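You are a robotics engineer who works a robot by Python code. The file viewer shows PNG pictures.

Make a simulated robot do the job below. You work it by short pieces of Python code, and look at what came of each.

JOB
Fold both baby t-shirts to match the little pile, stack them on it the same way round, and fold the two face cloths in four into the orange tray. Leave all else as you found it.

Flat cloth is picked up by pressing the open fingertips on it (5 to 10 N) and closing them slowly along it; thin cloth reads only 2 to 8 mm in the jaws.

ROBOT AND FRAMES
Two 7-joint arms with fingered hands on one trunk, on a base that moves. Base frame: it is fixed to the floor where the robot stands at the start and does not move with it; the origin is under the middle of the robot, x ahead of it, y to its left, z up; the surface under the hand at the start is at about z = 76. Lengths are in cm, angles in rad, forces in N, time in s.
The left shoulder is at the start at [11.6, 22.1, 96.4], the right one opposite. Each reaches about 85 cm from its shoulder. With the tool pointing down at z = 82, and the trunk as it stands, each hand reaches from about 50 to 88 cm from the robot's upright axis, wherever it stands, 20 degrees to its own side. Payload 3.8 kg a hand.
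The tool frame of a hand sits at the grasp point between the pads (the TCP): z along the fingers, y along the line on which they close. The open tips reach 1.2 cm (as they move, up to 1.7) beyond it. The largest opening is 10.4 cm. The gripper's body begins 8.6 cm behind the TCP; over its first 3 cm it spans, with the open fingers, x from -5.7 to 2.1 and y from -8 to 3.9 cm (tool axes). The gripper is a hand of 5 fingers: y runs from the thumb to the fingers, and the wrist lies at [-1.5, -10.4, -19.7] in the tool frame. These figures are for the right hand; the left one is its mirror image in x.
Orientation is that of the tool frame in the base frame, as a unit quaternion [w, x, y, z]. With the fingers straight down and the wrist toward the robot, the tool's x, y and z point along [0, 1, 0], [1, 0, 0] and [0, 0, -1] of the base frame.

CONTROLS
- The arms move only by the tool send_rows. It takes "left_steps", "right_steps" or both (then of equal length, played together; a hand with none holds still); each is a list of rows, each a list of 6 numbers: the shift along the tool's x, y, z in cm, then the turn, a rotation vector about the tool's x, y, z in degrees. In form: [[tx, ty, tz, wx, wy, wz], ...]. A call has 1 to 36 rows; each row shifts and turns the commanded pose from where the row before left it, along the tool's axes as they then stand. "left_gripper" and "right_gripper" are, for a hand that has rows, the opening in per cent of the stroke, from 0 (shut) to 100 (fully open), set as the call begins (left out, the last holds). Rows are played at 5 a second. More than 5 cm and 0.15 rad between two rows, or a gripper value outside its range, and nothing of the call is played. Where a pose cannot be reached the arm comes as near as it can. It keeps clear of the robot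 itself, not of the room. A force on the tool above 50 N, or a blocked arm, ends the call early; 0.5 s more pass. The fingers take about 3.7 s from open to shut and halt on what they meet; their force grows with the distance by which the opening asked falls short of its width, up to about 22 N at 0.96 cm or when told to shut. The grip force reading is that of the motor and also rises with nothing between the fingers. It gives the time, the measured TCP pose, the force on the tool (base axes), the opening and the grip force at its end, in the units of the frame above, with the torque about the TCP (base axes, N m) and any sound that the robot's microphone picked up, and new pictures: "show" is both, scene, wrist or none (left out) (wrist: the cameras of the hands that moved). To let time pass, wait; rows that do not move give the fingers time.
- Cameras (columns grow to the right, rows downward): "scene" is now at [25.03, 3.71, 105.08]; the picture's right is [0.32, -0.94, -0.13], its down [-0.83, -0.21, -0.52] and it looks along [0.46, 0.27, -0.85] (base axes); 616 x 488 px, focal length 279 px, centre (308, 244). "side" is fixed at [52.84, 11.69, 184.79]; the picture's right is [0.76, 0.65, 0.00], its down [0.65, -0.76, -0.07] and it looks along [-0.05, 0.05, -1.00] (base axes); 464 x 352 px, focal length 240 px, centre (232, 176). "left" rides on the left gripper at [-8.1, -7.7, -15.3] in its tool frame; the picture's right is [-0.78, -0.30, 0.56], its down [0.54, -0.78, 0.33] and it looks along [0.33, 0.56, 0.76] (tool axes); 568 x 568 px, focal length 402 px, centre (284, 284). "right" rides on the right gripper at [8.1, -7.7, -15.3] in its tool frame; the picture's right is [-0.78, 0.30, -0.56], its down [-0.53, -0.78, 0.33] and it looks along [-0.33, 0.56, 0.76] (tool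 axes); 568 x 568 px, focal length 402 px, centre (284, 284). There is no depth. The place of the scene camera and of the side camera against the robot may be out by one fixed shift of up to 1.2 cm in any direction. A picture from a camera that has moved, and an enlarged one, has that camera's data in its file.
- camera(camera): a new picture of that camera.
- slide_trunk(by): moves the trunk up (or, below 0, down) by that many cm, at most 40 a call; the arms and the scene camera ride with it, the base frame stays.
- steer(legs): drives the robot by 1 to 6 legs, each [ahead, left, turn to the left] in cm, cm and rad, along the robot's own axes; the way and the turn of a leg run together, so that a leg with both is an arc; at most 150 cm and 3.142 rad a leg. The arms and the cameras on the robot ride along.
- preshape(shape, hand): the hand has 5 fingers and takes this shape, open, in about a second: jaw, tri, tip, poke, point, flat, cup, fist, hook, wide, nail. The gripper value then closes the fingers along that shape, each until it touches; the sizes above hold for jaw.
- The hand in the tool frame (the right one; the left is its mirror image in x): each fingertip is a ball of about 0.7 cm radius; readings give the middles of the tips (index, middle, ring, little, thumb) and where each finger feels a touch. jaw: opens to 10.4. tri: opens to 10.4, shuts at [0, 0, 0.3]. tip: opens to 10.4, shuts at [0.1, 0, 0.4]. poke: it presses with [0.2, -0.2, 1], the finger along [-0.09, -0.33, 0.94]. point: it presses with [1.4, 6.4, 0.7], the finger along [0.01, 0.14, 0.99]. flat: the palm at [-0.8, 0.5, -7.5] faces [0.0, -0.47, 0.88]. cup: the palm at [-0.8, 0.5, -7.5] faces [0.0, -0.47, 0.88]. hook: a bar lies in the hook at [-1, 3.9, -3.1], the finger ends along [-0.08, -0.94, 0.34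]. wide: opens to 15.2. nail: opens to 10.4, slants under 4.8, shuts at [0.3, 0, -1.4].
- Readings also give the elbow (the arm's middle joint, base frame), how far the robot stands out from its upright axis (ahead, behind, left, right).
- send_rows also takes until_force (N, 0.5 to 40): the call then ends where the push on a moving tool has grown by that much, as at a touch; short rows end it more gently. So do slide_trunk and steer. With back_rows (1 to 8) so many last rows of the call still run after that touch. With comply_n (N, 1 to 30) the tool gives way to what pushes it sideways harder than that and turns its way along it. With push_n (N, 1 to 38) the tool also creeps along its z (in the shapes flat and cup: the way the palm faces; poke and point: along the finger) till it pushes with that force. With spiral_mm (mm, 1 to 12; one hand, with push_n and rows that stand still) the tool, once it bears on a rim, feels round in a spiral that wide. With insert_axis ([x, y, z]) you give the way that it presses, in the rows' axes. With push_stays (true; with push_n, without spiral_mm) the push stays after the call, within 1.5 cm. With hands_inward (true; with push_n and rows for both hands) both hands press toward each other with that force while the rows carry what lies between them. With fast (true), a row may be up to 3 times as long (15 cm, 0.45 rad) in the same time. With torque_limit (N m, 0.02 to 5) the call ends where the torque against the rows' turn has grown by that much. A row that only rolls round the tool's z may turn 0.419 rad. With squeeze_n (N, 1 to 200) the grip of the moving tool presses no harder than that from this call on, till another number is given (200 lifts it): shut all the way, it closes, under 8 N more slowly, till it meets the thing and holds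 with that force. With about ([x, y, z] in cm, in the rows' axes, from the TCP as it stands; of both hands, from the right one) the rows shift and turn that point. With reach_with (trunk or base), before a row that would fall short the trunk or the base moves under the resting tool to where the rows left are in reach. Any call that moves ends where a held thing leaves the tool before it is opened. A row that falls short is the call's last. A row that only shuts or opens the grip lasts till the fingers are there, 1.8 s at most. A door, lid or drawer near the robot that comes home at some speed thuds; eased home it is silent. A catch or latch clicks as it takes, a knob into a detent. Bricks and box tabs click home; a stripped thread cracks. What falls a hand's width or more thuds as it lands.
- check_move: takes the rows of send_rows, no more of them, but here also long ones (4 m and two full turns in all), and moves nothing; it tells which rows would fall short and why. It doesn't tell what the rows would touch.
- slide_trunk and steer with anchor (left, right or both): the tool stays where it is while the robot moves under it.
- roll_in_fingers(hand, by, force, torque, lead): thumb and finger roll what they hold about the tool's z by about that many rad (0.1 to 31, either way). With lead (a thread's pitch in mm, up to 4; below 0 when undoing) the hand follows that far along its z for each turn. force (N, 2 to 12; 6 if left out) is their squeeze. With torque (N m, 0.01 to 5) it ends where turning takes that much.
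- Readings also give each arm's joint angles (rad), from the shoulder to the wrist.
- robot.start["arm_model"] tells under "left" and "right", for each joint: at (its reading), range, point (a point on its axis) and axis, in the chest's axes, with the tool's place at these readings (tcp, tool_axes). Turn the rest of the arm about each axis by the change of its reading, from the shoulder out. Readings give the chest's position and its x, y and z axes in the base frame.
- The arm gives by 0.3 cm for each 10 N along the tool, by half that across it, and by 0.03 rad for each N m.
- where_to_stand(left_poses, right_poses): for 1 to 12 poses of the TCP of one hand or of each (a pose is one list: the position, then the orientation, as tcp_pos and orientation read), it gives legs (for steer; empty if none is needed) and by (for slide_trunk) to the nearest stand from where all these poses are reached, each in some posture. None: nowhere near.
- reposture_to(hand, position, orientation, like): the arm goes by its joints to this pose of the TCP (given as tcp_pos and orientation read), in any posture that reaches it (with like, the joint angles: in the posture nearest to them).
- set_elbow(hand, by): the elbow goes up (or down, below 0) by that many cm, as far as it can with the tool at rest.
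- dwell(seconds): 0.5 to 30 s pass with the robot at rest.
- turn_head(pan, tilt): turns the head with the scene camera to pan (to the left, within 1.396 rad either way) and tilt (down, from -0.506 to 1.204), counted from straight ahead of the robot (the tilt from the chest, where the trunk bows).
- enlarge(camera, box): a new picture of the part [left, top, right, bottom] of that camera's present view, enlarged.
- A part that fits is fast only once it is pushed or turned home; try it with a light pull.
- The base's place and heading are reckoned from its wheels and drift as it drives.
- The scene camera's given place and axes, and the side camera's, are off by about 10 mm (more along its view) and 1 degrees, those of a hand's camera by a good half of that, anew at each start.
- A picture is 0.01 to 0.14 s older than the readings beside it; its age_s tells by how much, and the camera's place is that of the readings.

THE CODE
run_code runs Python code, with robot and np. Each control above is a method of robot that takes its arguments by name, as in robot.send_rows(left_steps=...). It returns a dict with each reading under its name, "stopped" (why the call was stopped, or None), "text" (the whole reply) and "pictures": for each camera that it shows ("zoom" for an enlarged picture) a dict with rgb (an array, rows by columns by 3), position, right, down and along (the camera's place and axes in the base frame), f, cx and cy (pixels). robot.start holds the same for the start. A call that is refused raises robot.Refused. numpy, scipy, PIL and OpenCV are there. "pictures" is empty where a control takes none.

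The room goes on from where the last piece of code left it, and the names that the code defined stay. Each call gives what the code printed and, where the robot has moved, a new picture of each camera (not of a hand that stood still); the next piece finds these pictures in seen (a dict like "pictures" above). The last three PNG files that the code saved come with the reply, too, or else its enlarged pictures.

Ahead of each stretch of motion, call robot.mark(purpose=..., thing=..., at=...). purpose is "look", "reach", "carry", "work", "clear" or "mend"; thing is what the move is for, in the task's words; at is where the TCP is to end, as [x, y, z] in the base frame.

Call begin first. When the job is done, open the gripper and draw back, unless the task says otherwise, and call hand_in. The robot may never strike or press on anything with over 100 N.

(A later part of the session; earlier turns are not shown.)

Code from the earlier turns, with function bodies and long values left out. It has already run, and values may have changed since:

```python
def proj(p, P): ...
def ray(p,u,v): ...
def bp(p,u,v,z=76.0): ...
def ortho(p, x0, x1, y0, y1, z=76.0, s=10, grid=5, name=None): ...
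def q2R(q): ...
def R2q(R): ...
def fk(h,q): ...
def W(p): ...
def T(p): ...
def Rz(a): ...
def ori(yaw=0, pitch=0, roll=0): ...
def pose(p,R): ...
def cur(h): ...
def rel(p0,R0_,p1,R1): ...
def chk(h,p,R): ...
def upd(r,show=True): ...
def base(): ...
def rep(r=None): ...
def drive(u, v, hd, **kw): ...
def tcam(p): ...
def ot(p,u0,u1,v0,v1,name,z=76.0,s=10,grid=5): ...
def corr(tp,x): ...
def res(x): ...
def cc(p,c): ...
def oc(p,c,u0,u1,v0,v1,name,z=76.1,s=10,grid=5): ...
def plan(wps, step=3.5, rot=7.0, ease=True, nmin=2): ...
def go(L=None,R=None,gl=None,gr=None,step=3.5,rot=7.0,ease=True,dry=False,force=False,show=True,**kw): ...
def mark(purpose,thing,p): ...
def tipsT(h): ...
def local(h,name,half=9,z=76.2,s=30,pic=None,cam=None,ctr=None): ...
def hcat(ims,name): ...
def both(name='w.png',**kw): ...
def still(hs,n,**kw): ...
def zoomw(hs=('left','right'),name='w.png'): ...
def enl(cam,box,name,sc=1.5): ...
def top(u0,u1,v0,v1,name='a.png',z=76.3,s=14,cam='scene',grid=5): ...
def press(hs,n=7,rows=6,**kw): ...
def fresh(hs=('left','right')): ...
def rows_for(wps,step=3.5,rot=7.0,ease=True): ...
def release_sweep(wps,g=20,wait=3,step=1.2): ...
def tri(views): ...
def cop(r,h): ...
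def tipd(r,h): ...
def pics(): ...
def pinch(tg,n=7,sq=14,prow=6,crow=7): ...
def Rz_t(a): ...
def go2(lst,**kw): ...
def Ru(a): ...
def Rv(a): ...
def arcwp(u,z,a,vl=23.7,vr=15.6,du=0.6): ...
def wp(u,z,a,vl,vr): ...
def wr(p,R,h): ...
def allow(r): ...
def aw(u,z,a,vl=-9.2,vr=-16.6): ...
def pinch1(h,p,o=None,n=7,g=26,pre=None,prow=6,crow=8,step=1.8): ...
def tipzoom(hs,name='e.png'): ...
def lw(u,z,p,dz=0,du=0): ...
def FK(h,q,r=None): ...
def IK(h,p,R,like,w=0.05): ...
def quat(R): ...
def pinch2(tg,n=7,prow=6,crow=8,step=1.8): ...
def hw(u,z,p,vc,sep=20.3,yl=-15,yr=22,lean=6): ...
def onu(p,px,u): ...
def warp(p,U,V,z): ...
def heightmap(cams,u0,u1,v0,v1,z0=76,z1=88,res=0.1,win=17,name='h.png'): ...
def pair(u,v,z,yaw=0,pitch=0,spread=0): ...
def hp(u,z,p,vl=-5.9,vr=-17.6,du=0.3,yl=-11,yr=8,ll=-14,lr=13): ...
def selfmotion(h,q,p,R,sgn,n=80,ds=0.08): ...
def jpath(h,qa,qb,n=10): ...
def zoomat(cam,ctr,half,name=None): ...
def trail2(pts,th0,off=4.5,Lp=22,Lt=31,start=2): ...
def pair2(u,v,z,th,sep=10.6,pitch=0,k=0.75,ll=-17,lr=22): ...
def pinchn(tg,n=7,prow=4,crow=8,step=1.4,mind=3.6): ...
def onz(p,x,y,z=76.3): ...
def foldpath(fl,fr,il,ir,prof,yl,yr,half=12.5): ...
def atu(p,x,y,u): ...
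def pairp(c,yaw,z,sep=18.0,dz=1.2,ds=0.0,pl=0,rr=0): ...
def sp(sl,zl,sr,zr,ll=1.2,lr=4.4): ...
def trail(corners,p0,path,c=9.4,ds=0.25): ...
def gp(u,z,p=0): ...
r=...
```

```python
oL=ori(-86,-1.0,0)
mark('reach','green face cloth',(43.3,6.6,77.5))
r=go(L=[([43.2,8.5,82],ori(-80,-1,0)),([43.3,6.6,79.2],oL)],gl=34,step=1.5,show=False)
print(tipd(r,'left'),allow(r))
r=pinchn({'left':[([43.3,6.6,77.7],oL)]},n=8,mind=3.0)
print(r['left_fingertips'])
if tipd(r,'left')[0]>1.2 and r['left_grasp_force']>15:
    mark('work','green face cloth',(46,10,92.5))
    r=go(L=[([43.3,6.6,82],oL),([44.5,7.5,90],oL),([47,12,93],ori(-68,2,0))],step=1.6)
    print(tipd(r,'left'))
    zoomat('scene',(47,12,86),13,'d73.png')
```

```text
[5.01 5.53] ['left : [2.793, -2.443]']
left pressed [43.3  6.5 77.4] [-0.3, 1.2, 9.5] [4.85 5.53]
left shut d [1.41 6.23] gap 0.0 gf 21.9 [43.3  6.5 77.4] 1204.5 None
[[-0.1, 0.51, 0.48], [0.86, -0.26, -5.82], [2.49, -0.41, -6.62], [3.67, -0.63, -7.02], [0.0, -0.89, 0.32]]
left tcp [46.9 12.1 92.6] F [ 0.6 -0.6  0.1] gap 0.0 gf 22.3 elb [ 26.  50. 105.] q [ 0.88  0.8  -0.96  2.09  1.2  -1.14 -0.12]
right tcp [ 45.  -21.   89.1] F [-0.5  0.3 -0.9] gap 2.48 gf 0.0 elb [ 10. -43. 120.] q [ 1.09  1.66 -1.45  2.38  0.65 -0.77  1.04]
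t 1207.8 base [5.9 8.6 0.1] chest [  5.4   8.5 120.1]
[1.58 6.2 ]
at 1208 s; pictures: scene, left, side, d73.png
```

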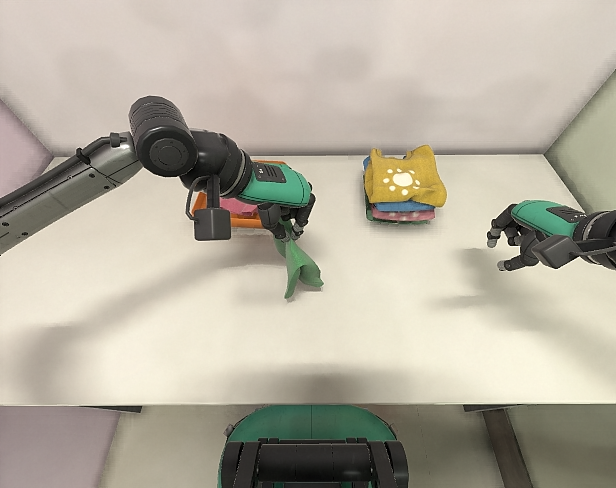

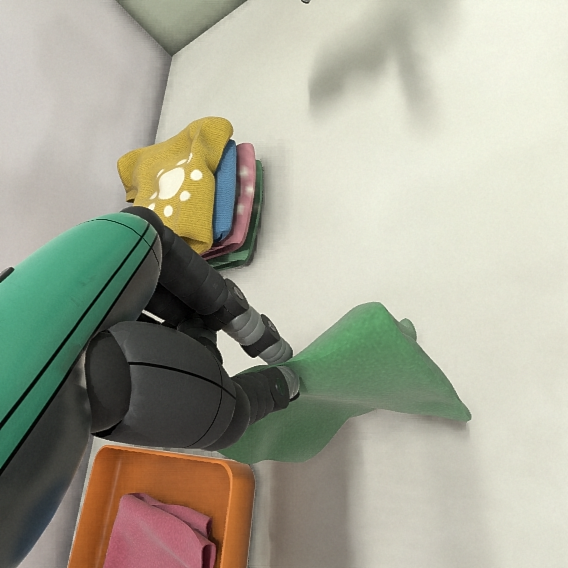

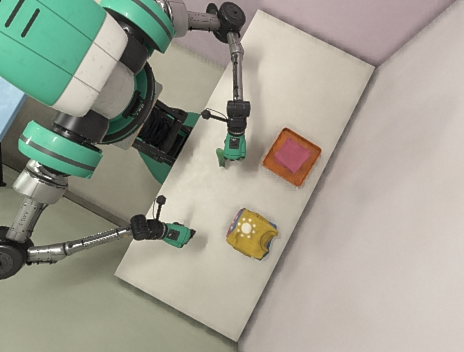

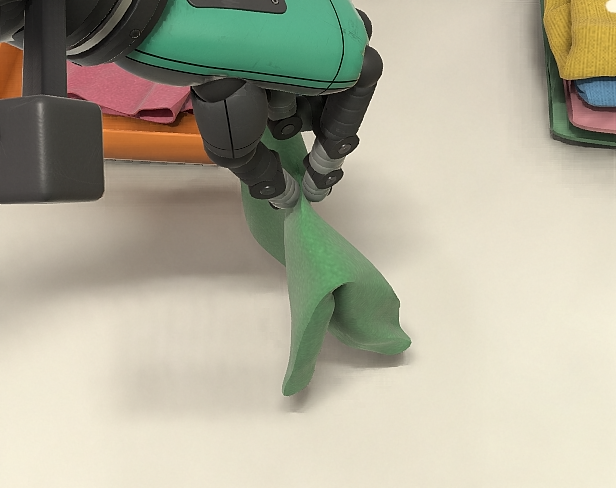

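```python
mark('carry','green face cloth',(55,26,92.5))
r=go(L=[([51,20,93],ori(-35,5,0)),([55,25.8,92.6],ori(-2,8,0))],step=1.9,rot=5)
print(tipd(r,'left'),tipsT('left')[[0,4]].round(1))
top(46,84,8,44,'d74a.png',z=88,s=16,cam='side')
zs=zoomat('scene',(60,25,84),16,'d74b.png')
```

```text
left tcp [55.1 25.8 92.5] F [ 0.2 -0.2  0.4] gap 0.0 gf 22.7 elb [ 22.  53. 106.] q [ 0.69  0.95 -0.81  2.18  0.47 -1.29  0.96]
right tcp [ 45.1 -21.   89.1] F [-0.6  0.3 -0.8] gap 2.48 gf 0.1 elb [ 10. -43. 120.] q [ 1.09  1.66 -1.45  2.38  0.65 -0.77  1.04]
t 1211.5 base [5.9 8.6 0.1] chest [  5.4   8.5 120.1]
[1.28 6.3 ] [[55.6 25.7 92.1]
 [54.3 26.1 92. ]]
at 1212 s; pictures: scene, left, side, d74a.png, d74b.png
```

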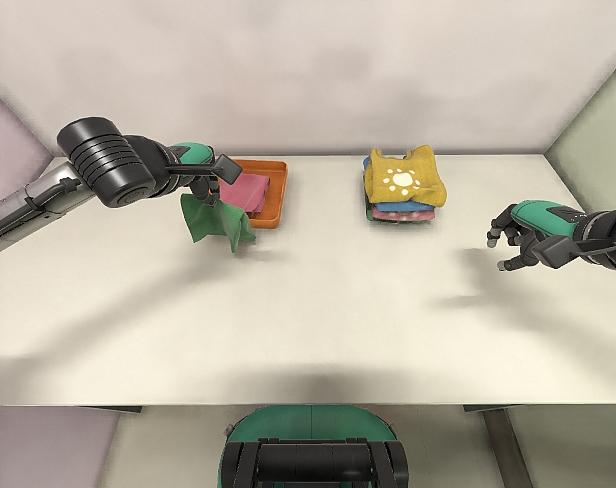

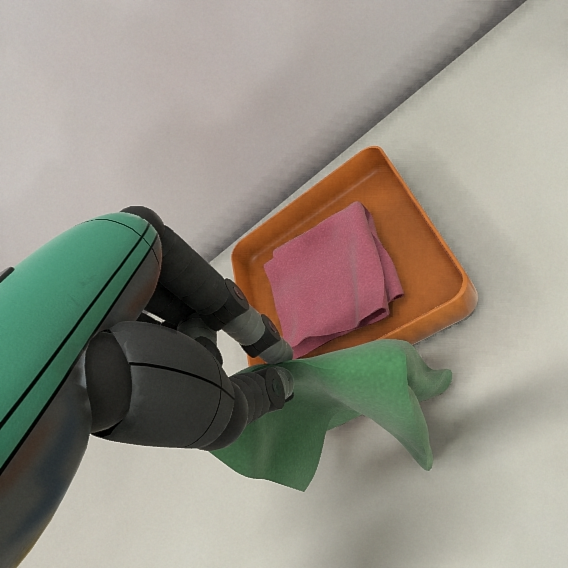

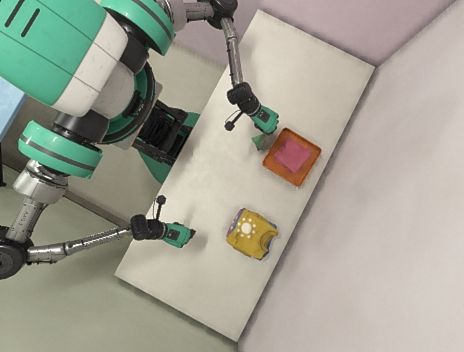

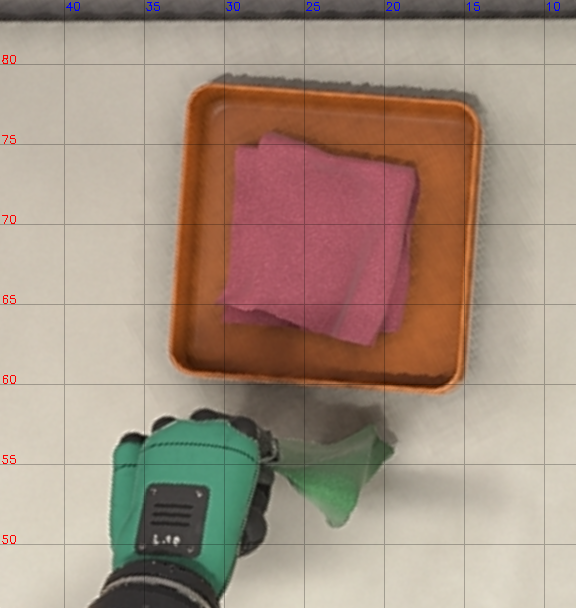

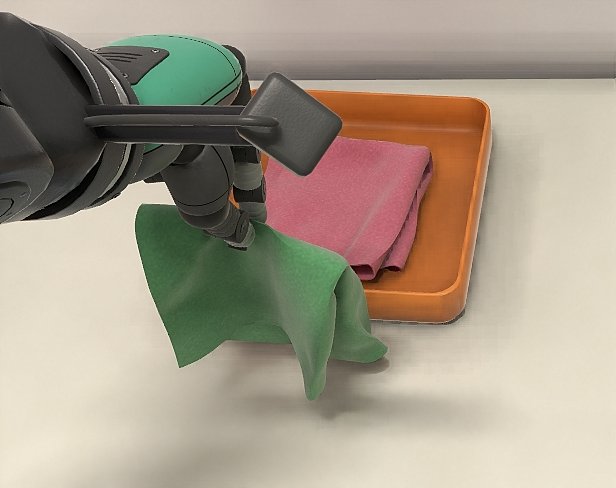

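```python
mark('carry','green face cloth',(70,25.4,87.0))
r=go(L=[([57.5,26.0,91.2],ori(4,8,0)),([62.5,25.8,90.4],ori(5,10,0)),([66.5,25.6,88.8],ori(5,12,0)),([70,25.4,87.0],ori(5,14,0))],step=1.3,rot=6)
if r:
    print(tipd(r,'left'))
    top(54,88,8,44,'d75a.png',z=80.3,s=18,cam='side')
    zoomat('scene',(66,25,82),14,'d75b.png')
```

```text
left tcp [69.9 25.4 87. ] F [ 0.1 -0.2  0.1] gap 0.0 gf 22.3 elb [ 28.  45. 102.] q [ 0.85  0.58 -0.9   1.54  0.23 -1.06  0.94]
right tcp [ 45.1 -21.   89.1] F [-0.4  0.4 -0.9] gap 2.48 gf 0.0 elb [ 10. -43. 120.] q [ 1.09  1.66 -1.45  2.38  0.65 -0.77  1.04]
t 1215.7 base [5.9 8.6 0.1] chest [  5.4   8.5 120.1]
[1.28 6.3 ]
at 1216 s; pictures: scene, left, side, d75a.png, d75b.png
```

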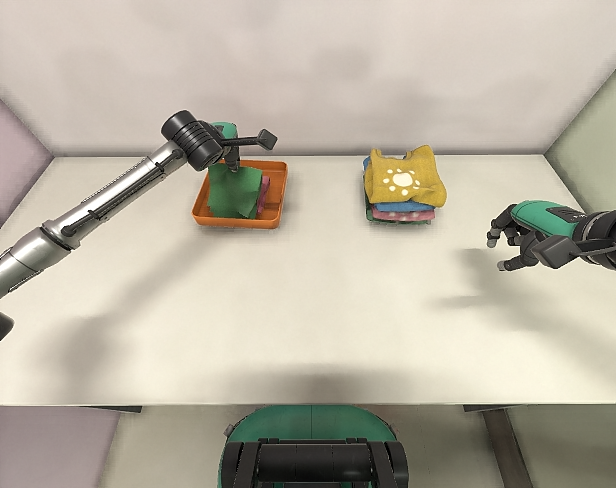

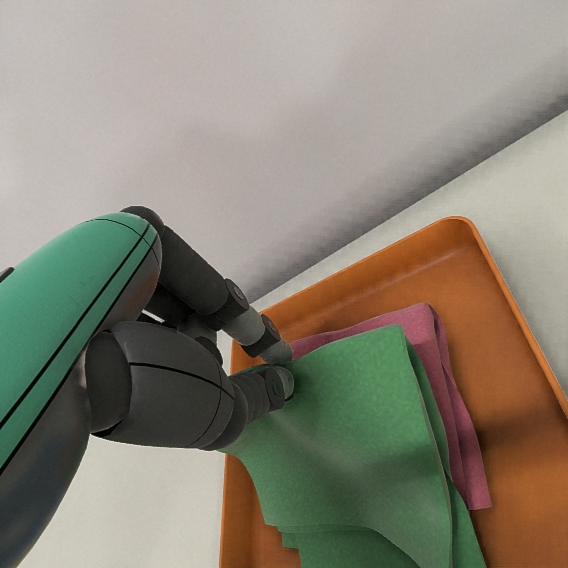

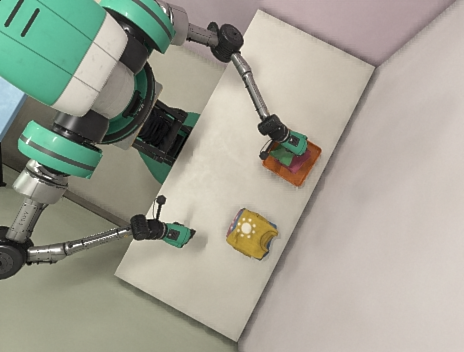

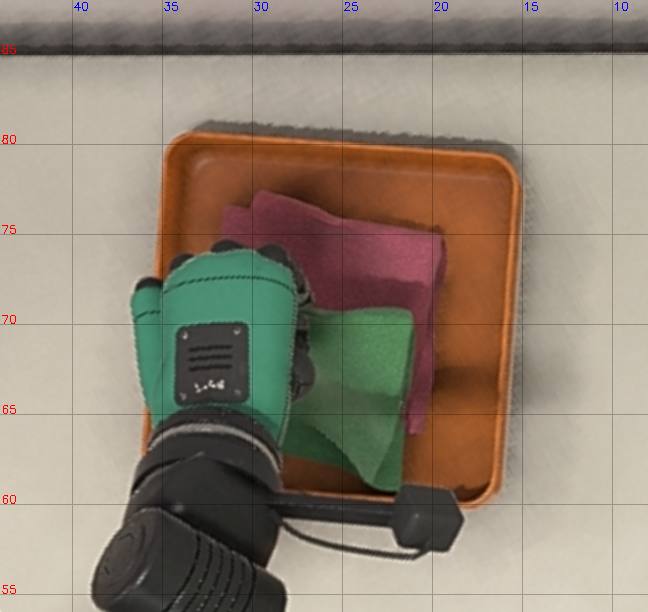

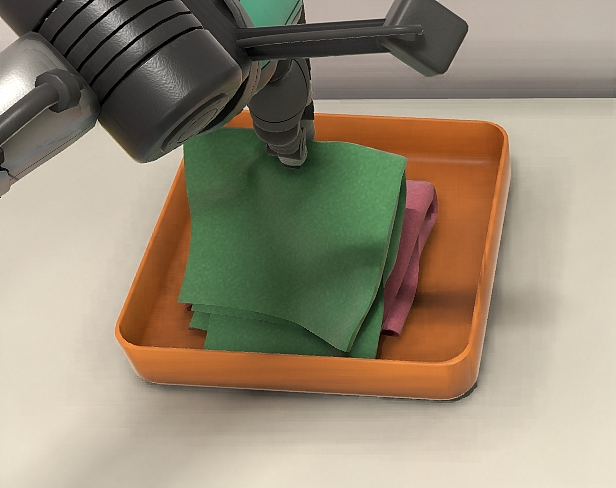

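```python
mark('carry','green face cloth',(75.6,25.1,80.6))
r=go(L=[([73.3,25.2,84.2],ori(3,14,0)),([75.6,25.1,80.7],ori(2,14,0))],step=1.0,rot=6)
if r:
    print(tipd(r,'left'),allow(r))
    top(54,88,8,44,'d76a.png',z=79,s=18,cam='side')
    zoomat('scene',(68,25,80),13,'d76b.png')
```

```text
left tcp [75.6 25.2 80.8] F [-0.2 -0.4  0.5] gap 0.0 gf 22.2 elb [ 31.  40. 102.] q [ 0.93  0.41 -0.97  1.09  0.24 -0.76  0.86]
right tcp [ 45.1 -21.   89.1] F [-0.5  0.6 -0.7] gap 2.48 gf 0.0 elb [ 10. -43. 120.] q [ 1.09  1.66 -1.45  2.38  0.65 -0.77  1.04]
t 1218.5 base [5.9 8.6 0.1] chest [  5.4   8.5 120.1]
[1.28 6.3 ] ['left : [0.524, -1.047]']
at 1219 s; pictures: scene, left, side, d76a.png, d76b.png
```

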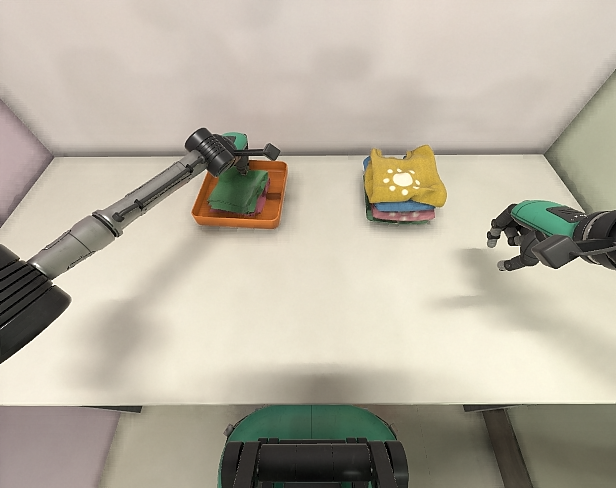

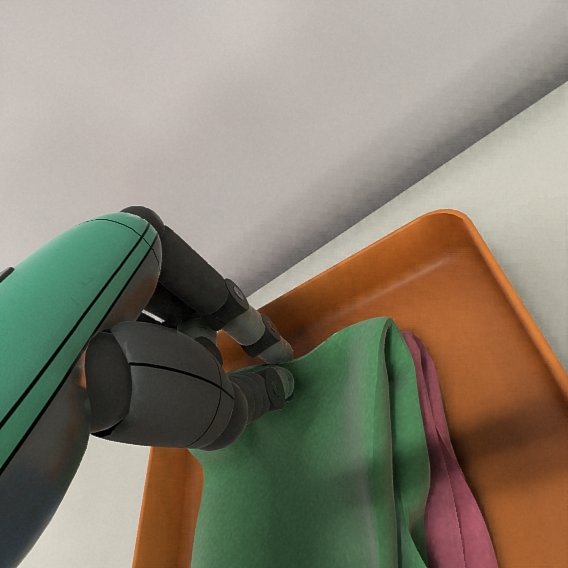

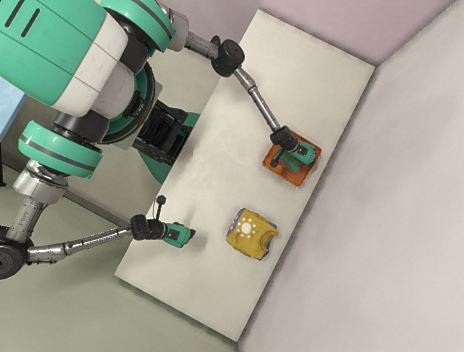

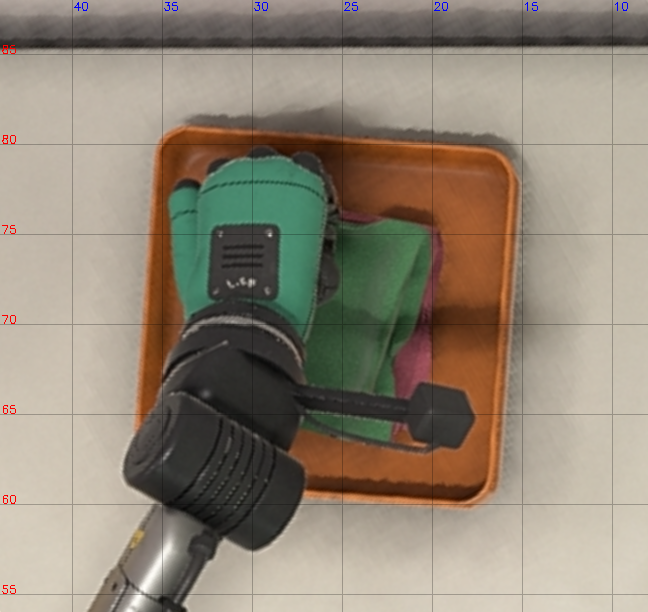

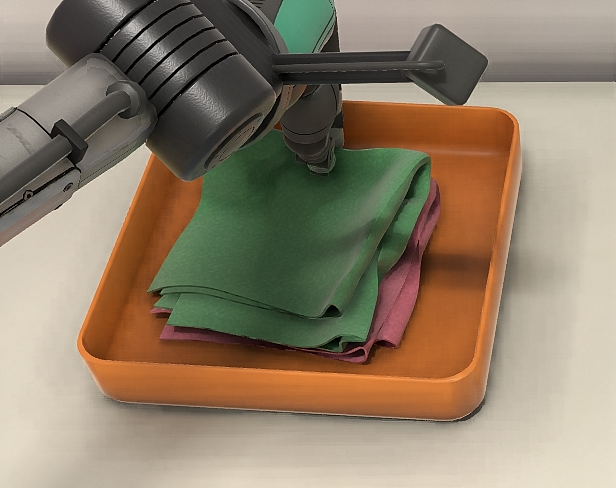

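```python
r=go(L=[([75.7,24.8,80.1],ori(2,14,0))],step=1.0,show=False)
mark('clear','green face cloth',(52,42,92))
oT=ori(86,0,-12)
print(wr([66,15.9,79.5],oT,'right'))
r=release_sweep({'left':[([75.5,24.8,83.5],ori(2,14,0)),([70,29,89.5],ori(0,12,0)),([60,37,92],ori(-3,6,0)),([51,43,92],ori(-5,2,0))],'right':[([45.5,-20,89],ori(9,3,0)),([48,-13,89.5],ori(30,2,-2)),([53,-2,89.5],ori(55,1,-6)),([59,9,88],ori(78,0,-10))]},g=20,wait=4,step=2.4)
top(54,88,8,44,'d77a.png',z=80.3,s=18,cam='side')
zoomat('scene',(68,25,80),13,'d77b.png');
```

```text
[62.652297    5.70869846 99.08137527]
left tcp [51. 43. 92.] F [ 0.4 -0.5  0.5] gap 2.12 gf 0.0 elb [ 12.  60. 120.] q [ 0.57  1.61 -0.76  2.14  1.   -0.74  0.72]
right tcp [58.9  9.1 88. ] F [-0.6  0.3 -0.6] gap 1.75 gf 0.1 elb [ 34. -26. 111.] q [ 1.3   0.55 -1.44  1.53  1.4  -0.85 -0.5 ]
t 1225.1 base [5.9 8.6 0.1] chest [  5.4   8.5 120.2]
at 1225 s; pictures: scene, right, left, side, d77a.png, d77b.png
```

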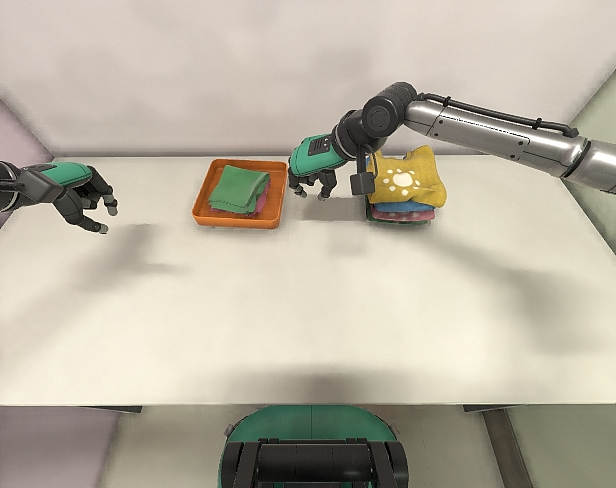

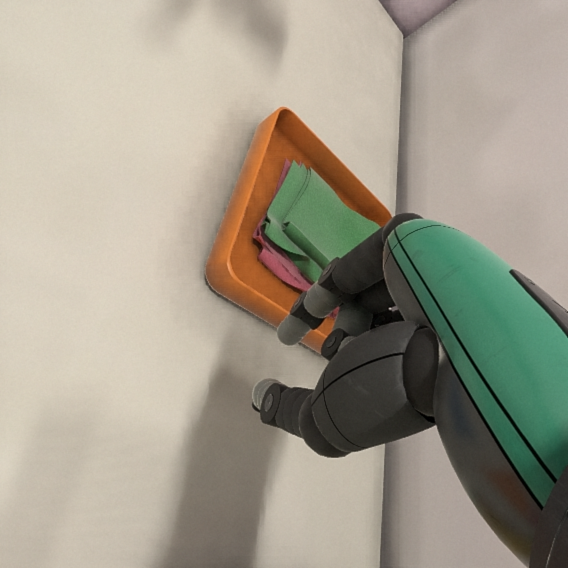

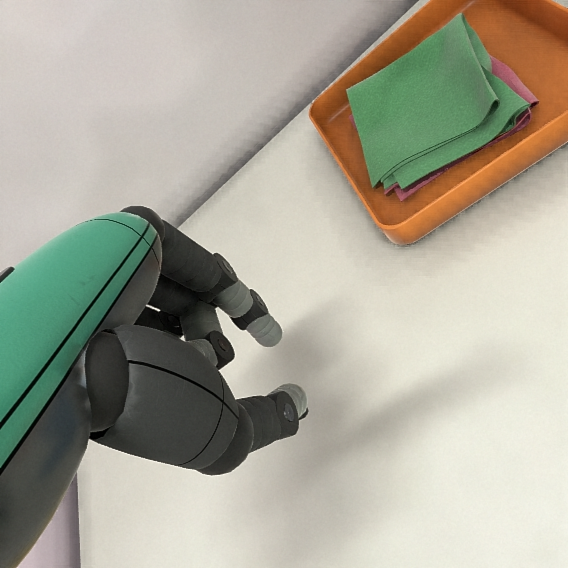

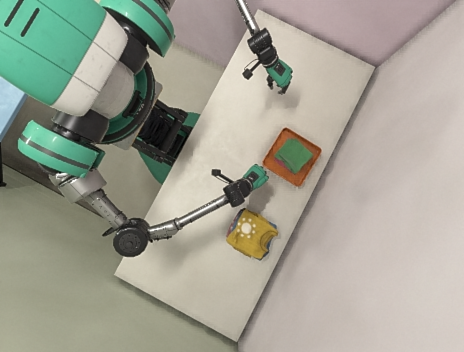

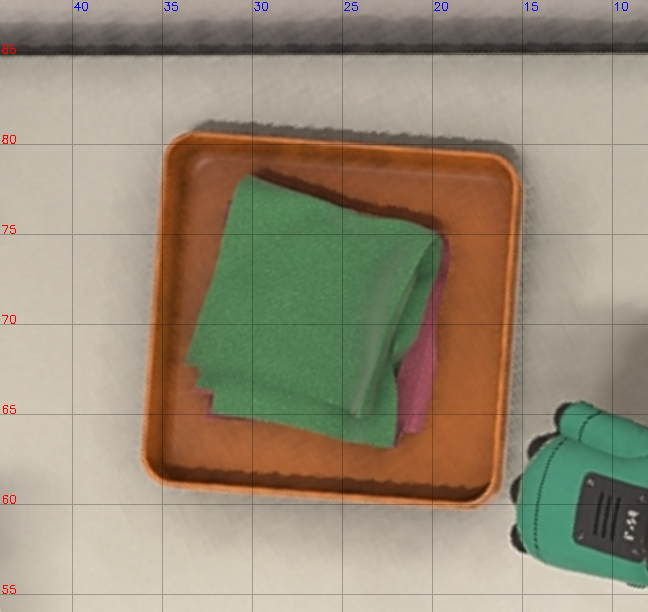

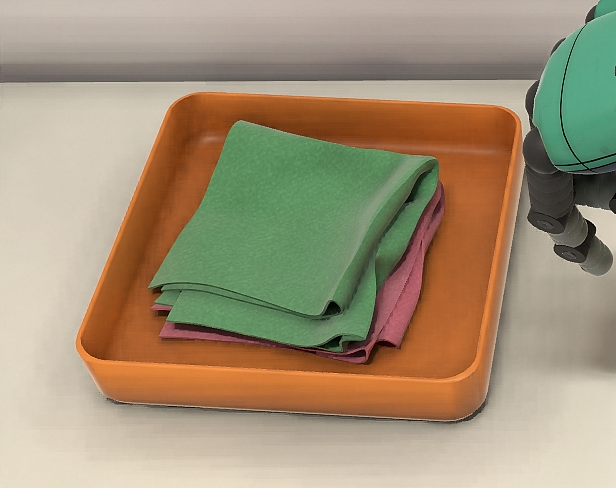

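```python
mark('reach','orange tray',(66,16.1,79.4))
r=go(R=[([64.5,14.8,85.5],ori(85,0,-12)),([65.8,16.1,82.6],oT)],step=1.8)
if r:
    print(allow(r),tipd(r,'right'))
    fresh(); b=local('right','d78r.png',half=8,z=80.3)
```

```text
left tcp [50.9 43.  92. ] F [ 0.2 -0.5  0.2] gap 2.12 gf 0.0 elb [ 12.  60. 120.] q [ 0.57  1.61 -0.76  2.14  1.01 -0.74  0.72]
right tcp [65.9 16.  82.6] F [-0.5  0.3 -0.6] gap 1.75 gf 0.1 elb [ 36. -14. 108.] q [ 1.24  0.1  -1.35  0.83  1.56 -0.85 -1.03]
t 1227.3 base [5.9 8.6 0.1] chest [  5.4   8.5 120.2]
['right : [0.349, -0.175]'] [3.49 5.17]
at 1227 s; pictures: scene, right, side, d78r.png
```

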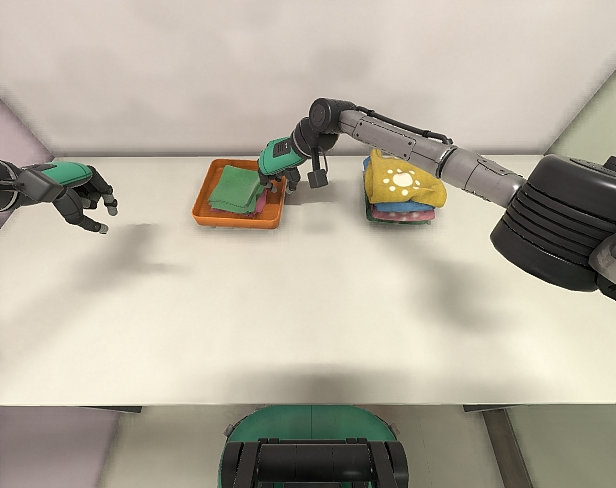

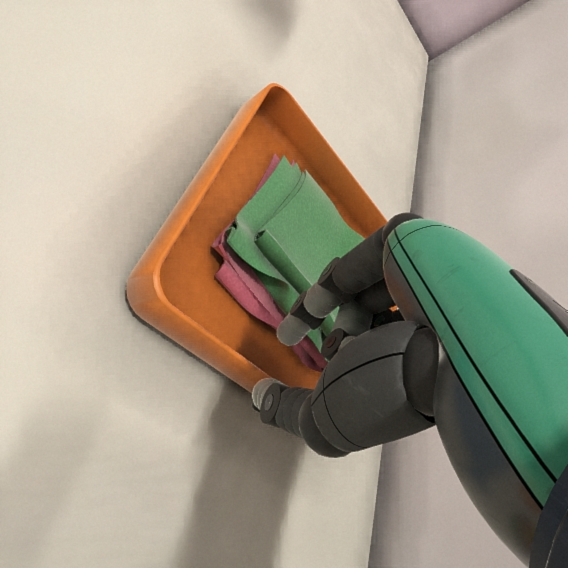

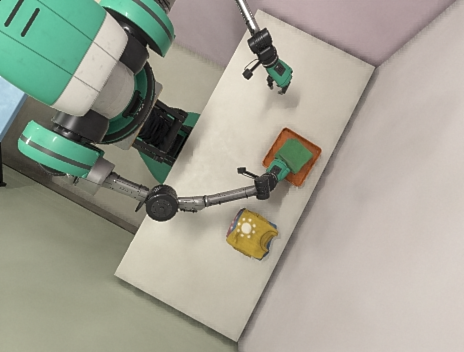

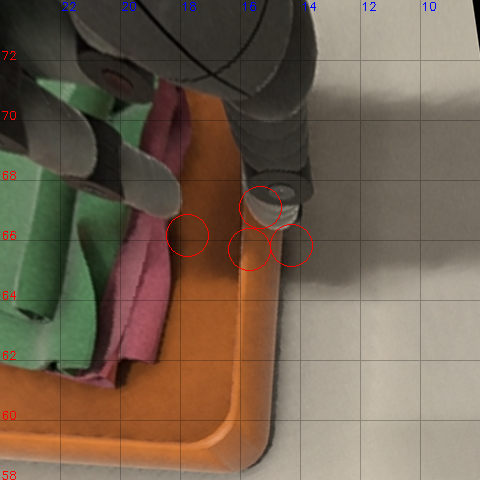

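```python
r=go(R=[([65.3,15.95,79.4],oT)],step=1.2,show=False)
print(r['right_ft_force'],allow(r),r['stopped'])
r=still(['right'],6,right_gripper=0)
print(tipd(r,'right'),r['right_grasp_force'],r['right_finger_gap'],r['right_ft_force'],r['right_fingertips'],r['t'])
top(54,88,8,44,'d79a.png',z=80.3,s=18,cam='side')
zoomat('right',cur('right')[0],6,'d79b.png');
```

```text
[-0.6, 0.4, -0.7] ['right : [0.349, -0.175]'] None
[1.27 6.09] 22.6 0.0 [-0.7, 0.2, -0.7] [[0.3, 0.65, 0.32], [-0.89, -0.37, -5.73], [-2.36, -0.71, -6.36], [-3.68, -0.72, -6.89], [0.02, -0.59, 0.29]] 1230.8
at 1231 s; pictures: scene, right, side, d79a.png, d79b.png
```

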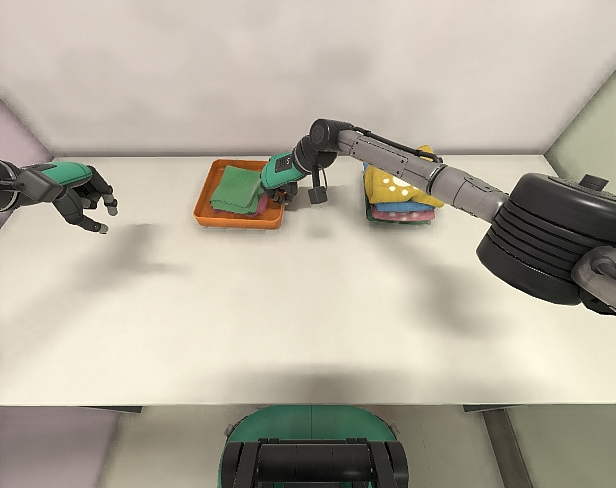

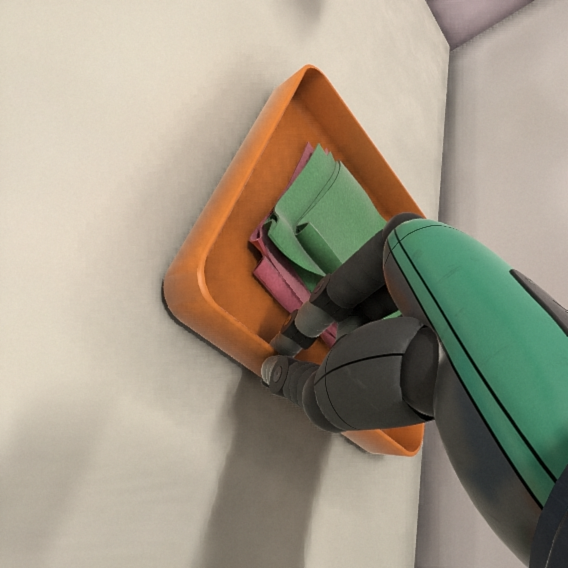

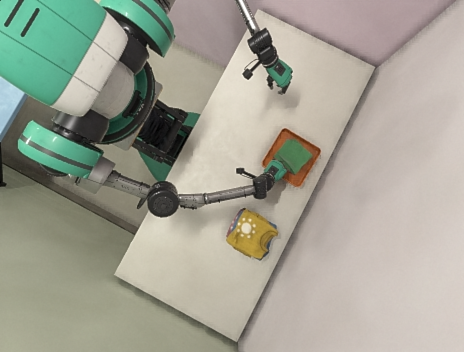

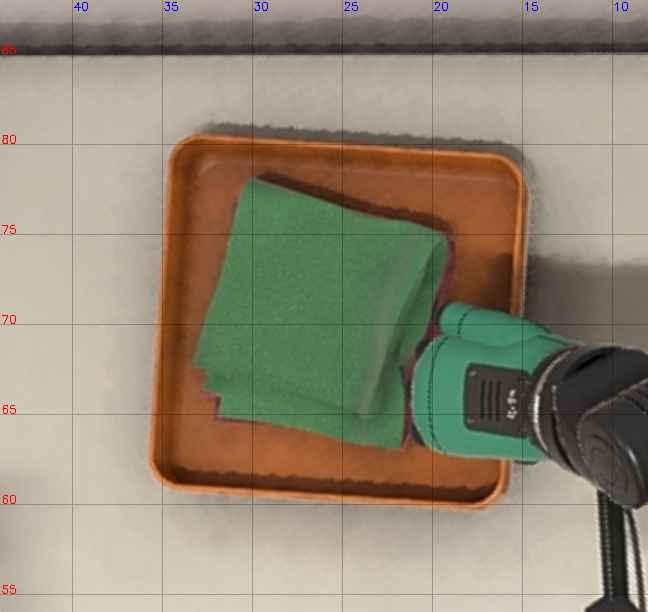

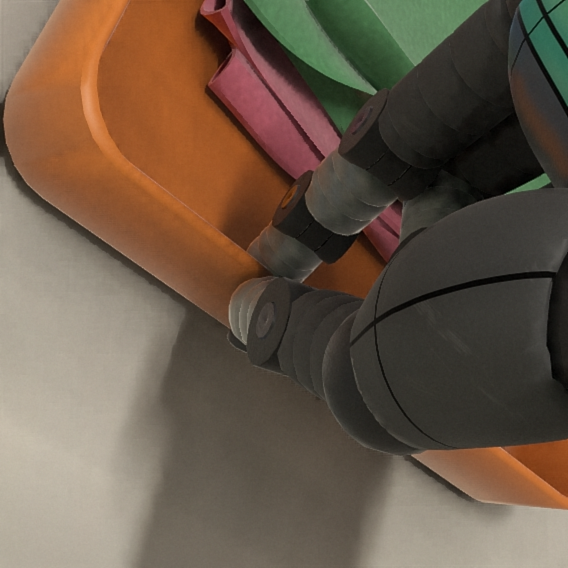

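```python
mark('carry','orange tray',(41.5,3,79.5))
r=go(R=[([56,13.5,79.45],ori(87,0,-12)),([47,9,79.5],ori(88,0,-12)),([41.5,3,79.5],ori(89,0,-12))],step=1.8)
if r:
    print(tipd(r,'right'),r['stopped'])
    top(24,66,-26,32,'d80a.png',z=80.3,s=13,cam='side')
```

```text
left tcp [50.9 43.  92. ] F [ 0.1 -0.6  0.3] gap 2.12 gf 0.1 elb [ 12.  60. 120.] q [ 0.57  1.61 -0.76  2.14  1.01 -0.74  0.71]
right tcp [41.5  3.  79.5] F [0.1 0.5 0.4] gap 0.0 gf 21.9 elb [ 25. -36. 109.] q [ 1.08  0.96 -1.6   2.09  1.08 -0.64 -0.45]
t 1234.7 base [5.9 8.6 0.1] chest [  5.4   8.5 120.1]
[1.27 6.29] None
at 1235 s; pictures: scene, right, side, d80a.png
```

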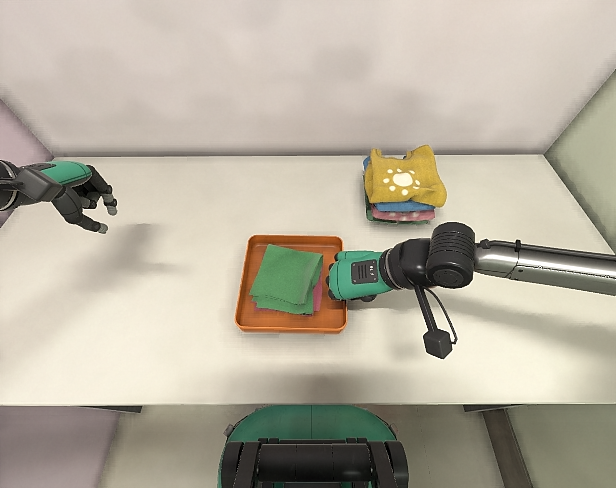

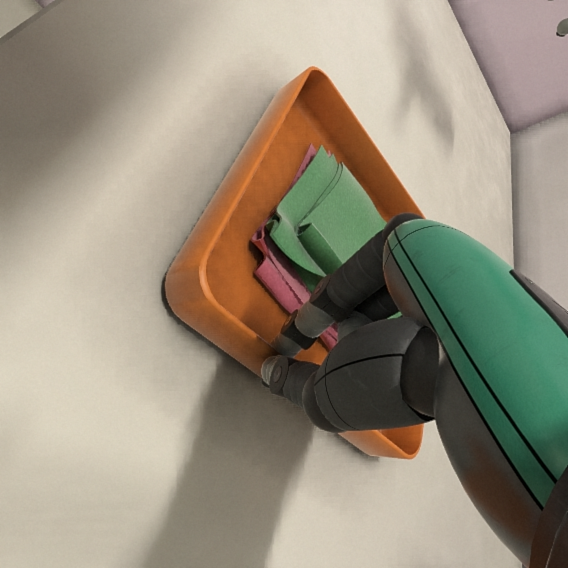

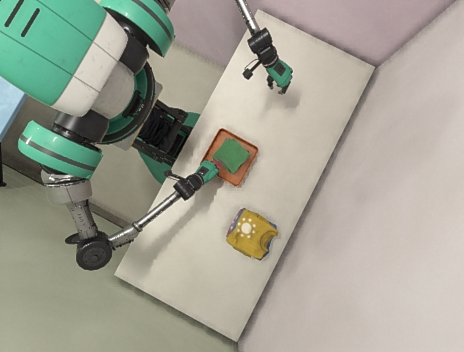

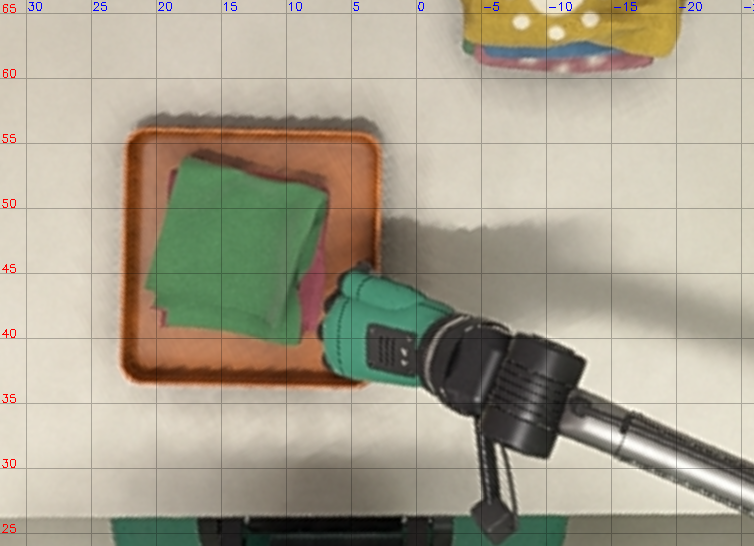

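```python
p0=robot.start['pictures']['side']
oc(p0,'side',24,86,-30,10,'d81a.png',z=80.3,s=13,grid=5)
```

```text
at 1235 s; pictures: d81a.png
```

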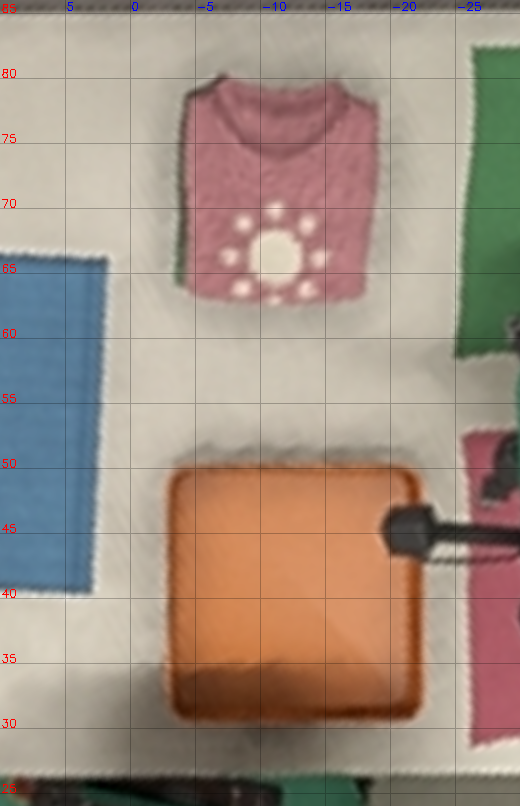

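```python
mark('carry','orange tray',(35.9,-22.5,79.3))
r=go(R=[([37.8,-6,79.45],ori(89.5,0,-12)),([35.9,-22.5,79.3],ori(90.3,0,-12))],step=1.8)
if r:
    print(tipd(r,'right'),r['stopped'],allow(r))
    top(24,86,-30,10,'d82a.png',z=80.3,s=13,cam='side')
```

```text
left tcp [50.9 43.  92. ] F [ 0.2 -0.5  0.4] gap 2.12 gf 0.0 elb [ 12.  60. 120.] q [ 0.57  1.61 -0.76  2.14  1.01 -0.74  0.71]
right tcp [ 35.9 -22.5  79.3] F [-0.3  1.7  2.3] gap 0.0 gf 22.2 elb [ 10. -43. 120.] q [ 0.99  1.66 -1.61  2.05  2.15 -0.61 -1.82]
t 1238.5 base [5.9 8.6 0.1] chest [  5.4   8.5 120.1]
[1.25 6.29] None ['right_touch: [[0.13, 0.25, 0.38], -, -, -, [0.07, -0.13, 0.32]]', 'right : [2.094, -2.967]']
at 1239 s; pictures: scene, right, side, d82a.png
```

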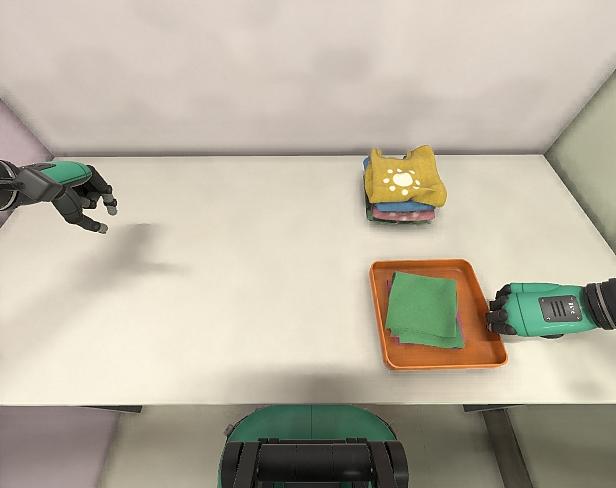

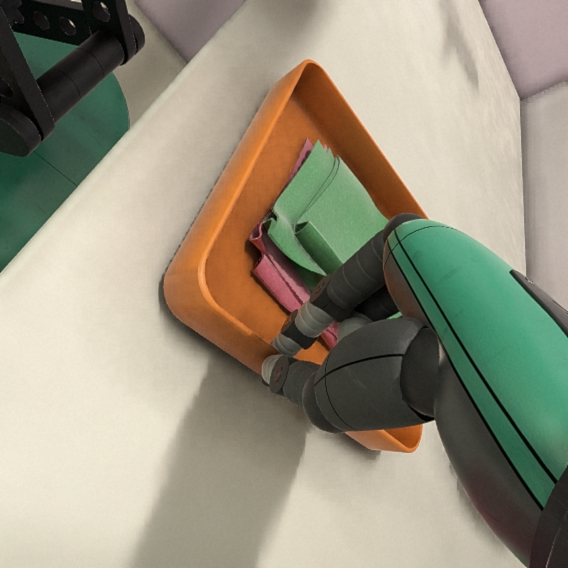

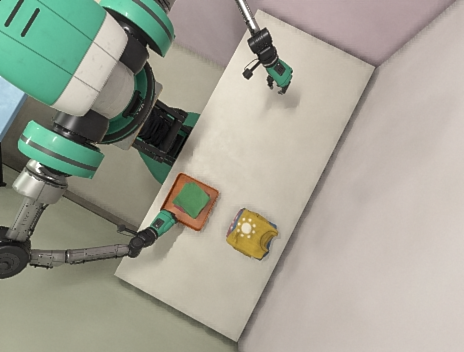

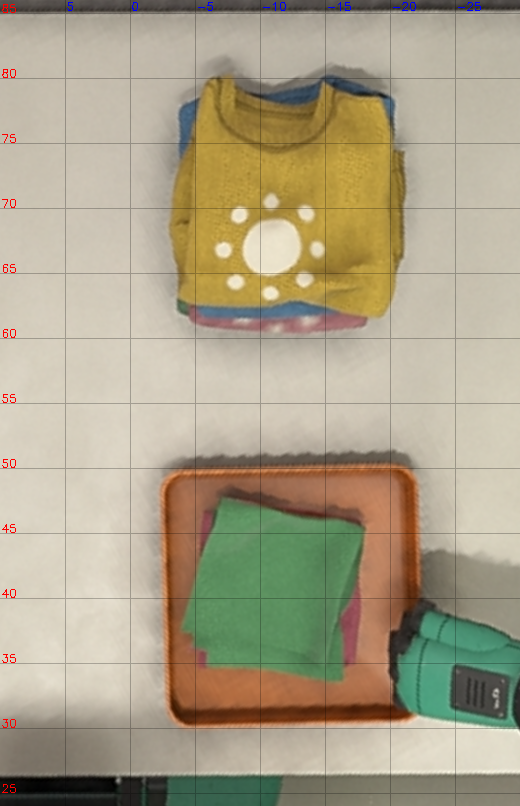

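```python
mark('clear','orange tray',(46,-31,93))
r=release_sweep({'right':[([35.8,-22.5,83.8],ori(90,0,-11))]},g=20,wait=4,step=1.4)
r=go(R=[([40,-27,89.5],ori(60,0,-6)),([46,-31,93],ori(20,2,0))],L=[([50.5,43,92.3],ori(-5,2,0)),([50,43,93],ori(-5,2,0))],gl=100,gr=100,step=1.6,rot=5)
top(24,86,-30,10,'d83a.png',z=82,s=14,cam='side')
zoomat('scene',(68,-11.5,82),14,'d83b.png'); zoomat('scene',(40,-12.5,78),13,'d83c.png');
```

```text
left tcp [50.9 43.  92. ] F [ 0.3 -0.5  0.6] gap 2.12 gf 0.0 elb [ 12.  60. 120.] q [ 0.57  1.61 -0.76  2.14  1.01 -0.74  0.71]
right tcp [ 35.9 -22.5  83.7] F [-0.2  0.1 -1. ] gap 2.27 gf 0.1 elb [  8. -43. 121.] q [ 1.11  1.74 -1.61  2.14  2.09 -0.73 -1.69]
t 1241.6 base [5.9 8.6 0.1] chest [  5.3   8.5 120.2]
left tcp [50. 43. 93.] F [ 0.2 -0.2  0.5] gap 9.22 gf 0.1 elb [ 11.  60. 121.] q [ 0.57  1.67 -0.76  2.18  1.04 -0.73  0.73]
right tcp [ 46. -31.  93.] F [-0.3  0.3 -1. ] gap 9.86 gf 0.0 elb [  6. -42. 124.] q [ 1.02  1.85 -1.26  2.12  1.61 -0.54 -0.09]
t 1245.2 base [5.9 8.6 0.1] chest [  5.4   8.5 120. ]
at 1246 s; pictures: scene, right, left, side, d83a.png, d83b.png, d83c.png
```

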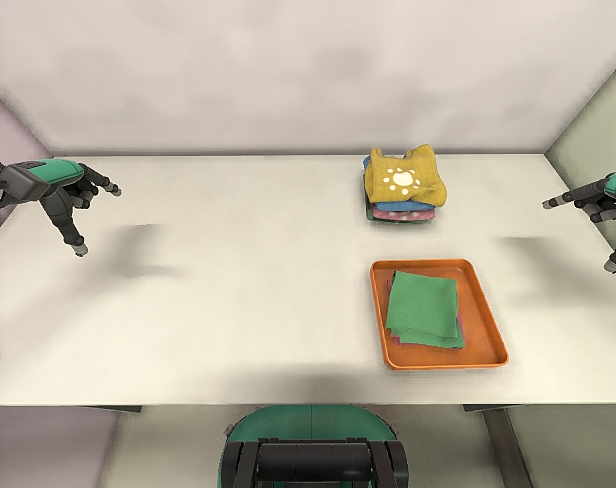

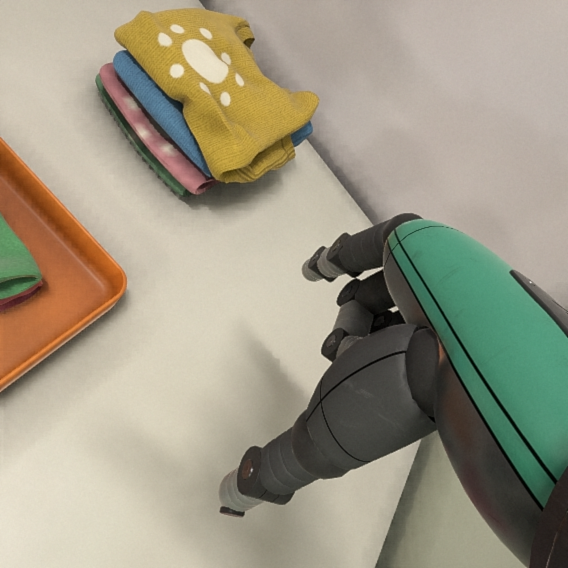

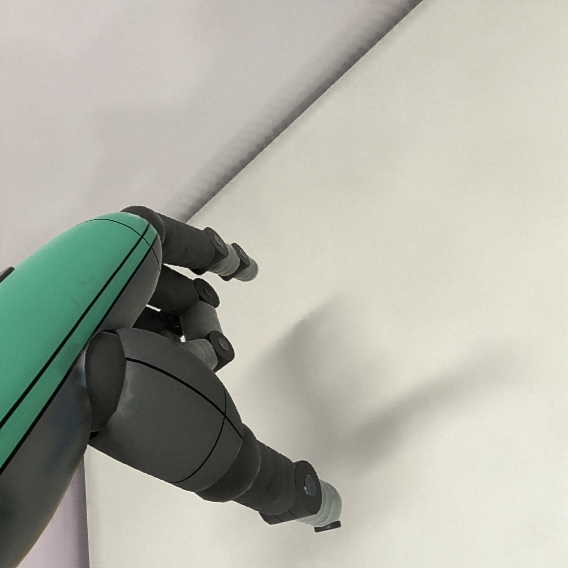

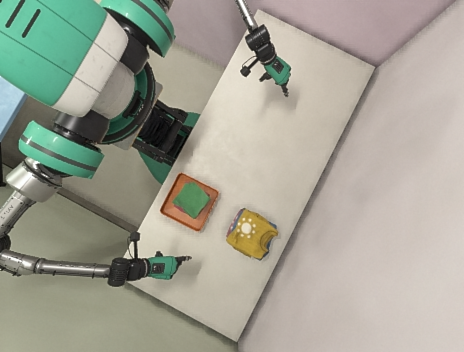

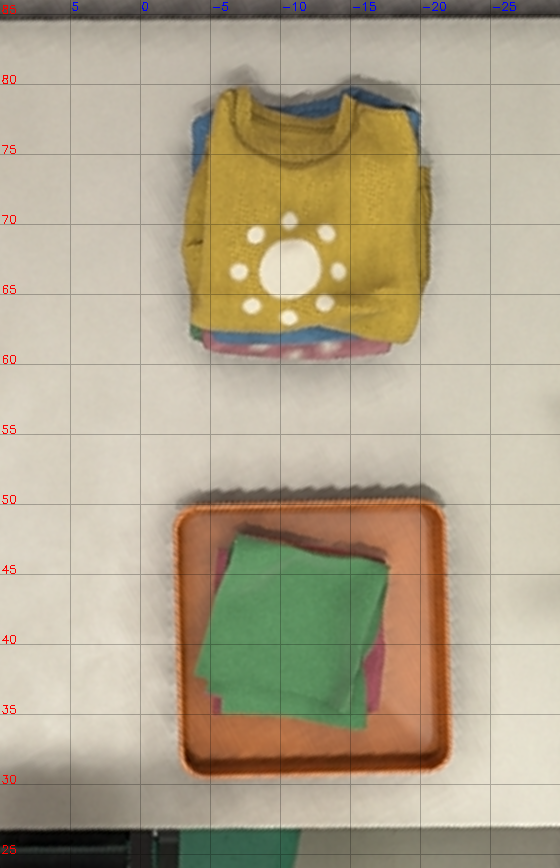

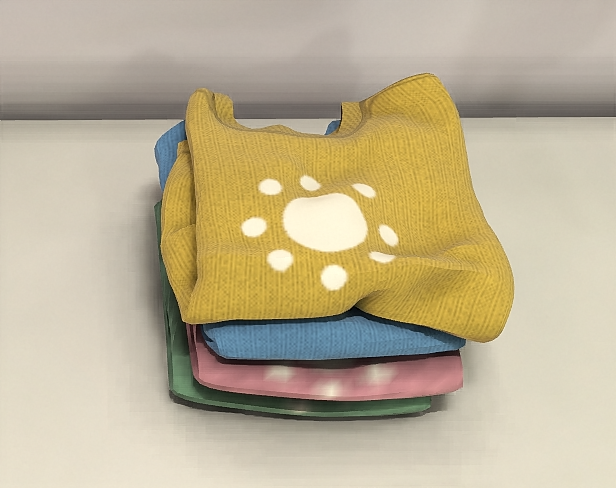

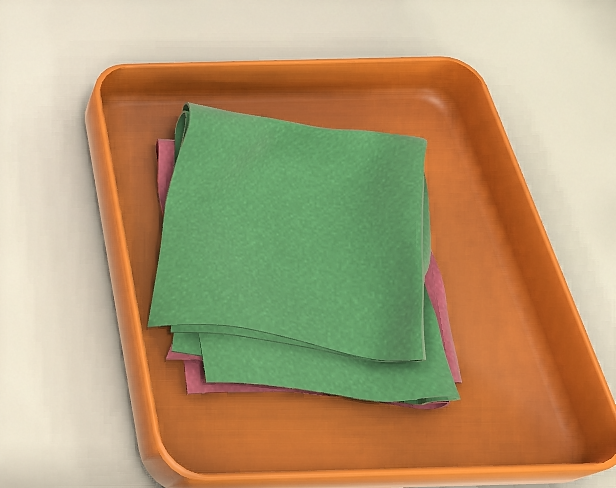

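Request:
hand_in()

```text
Handed in.
```

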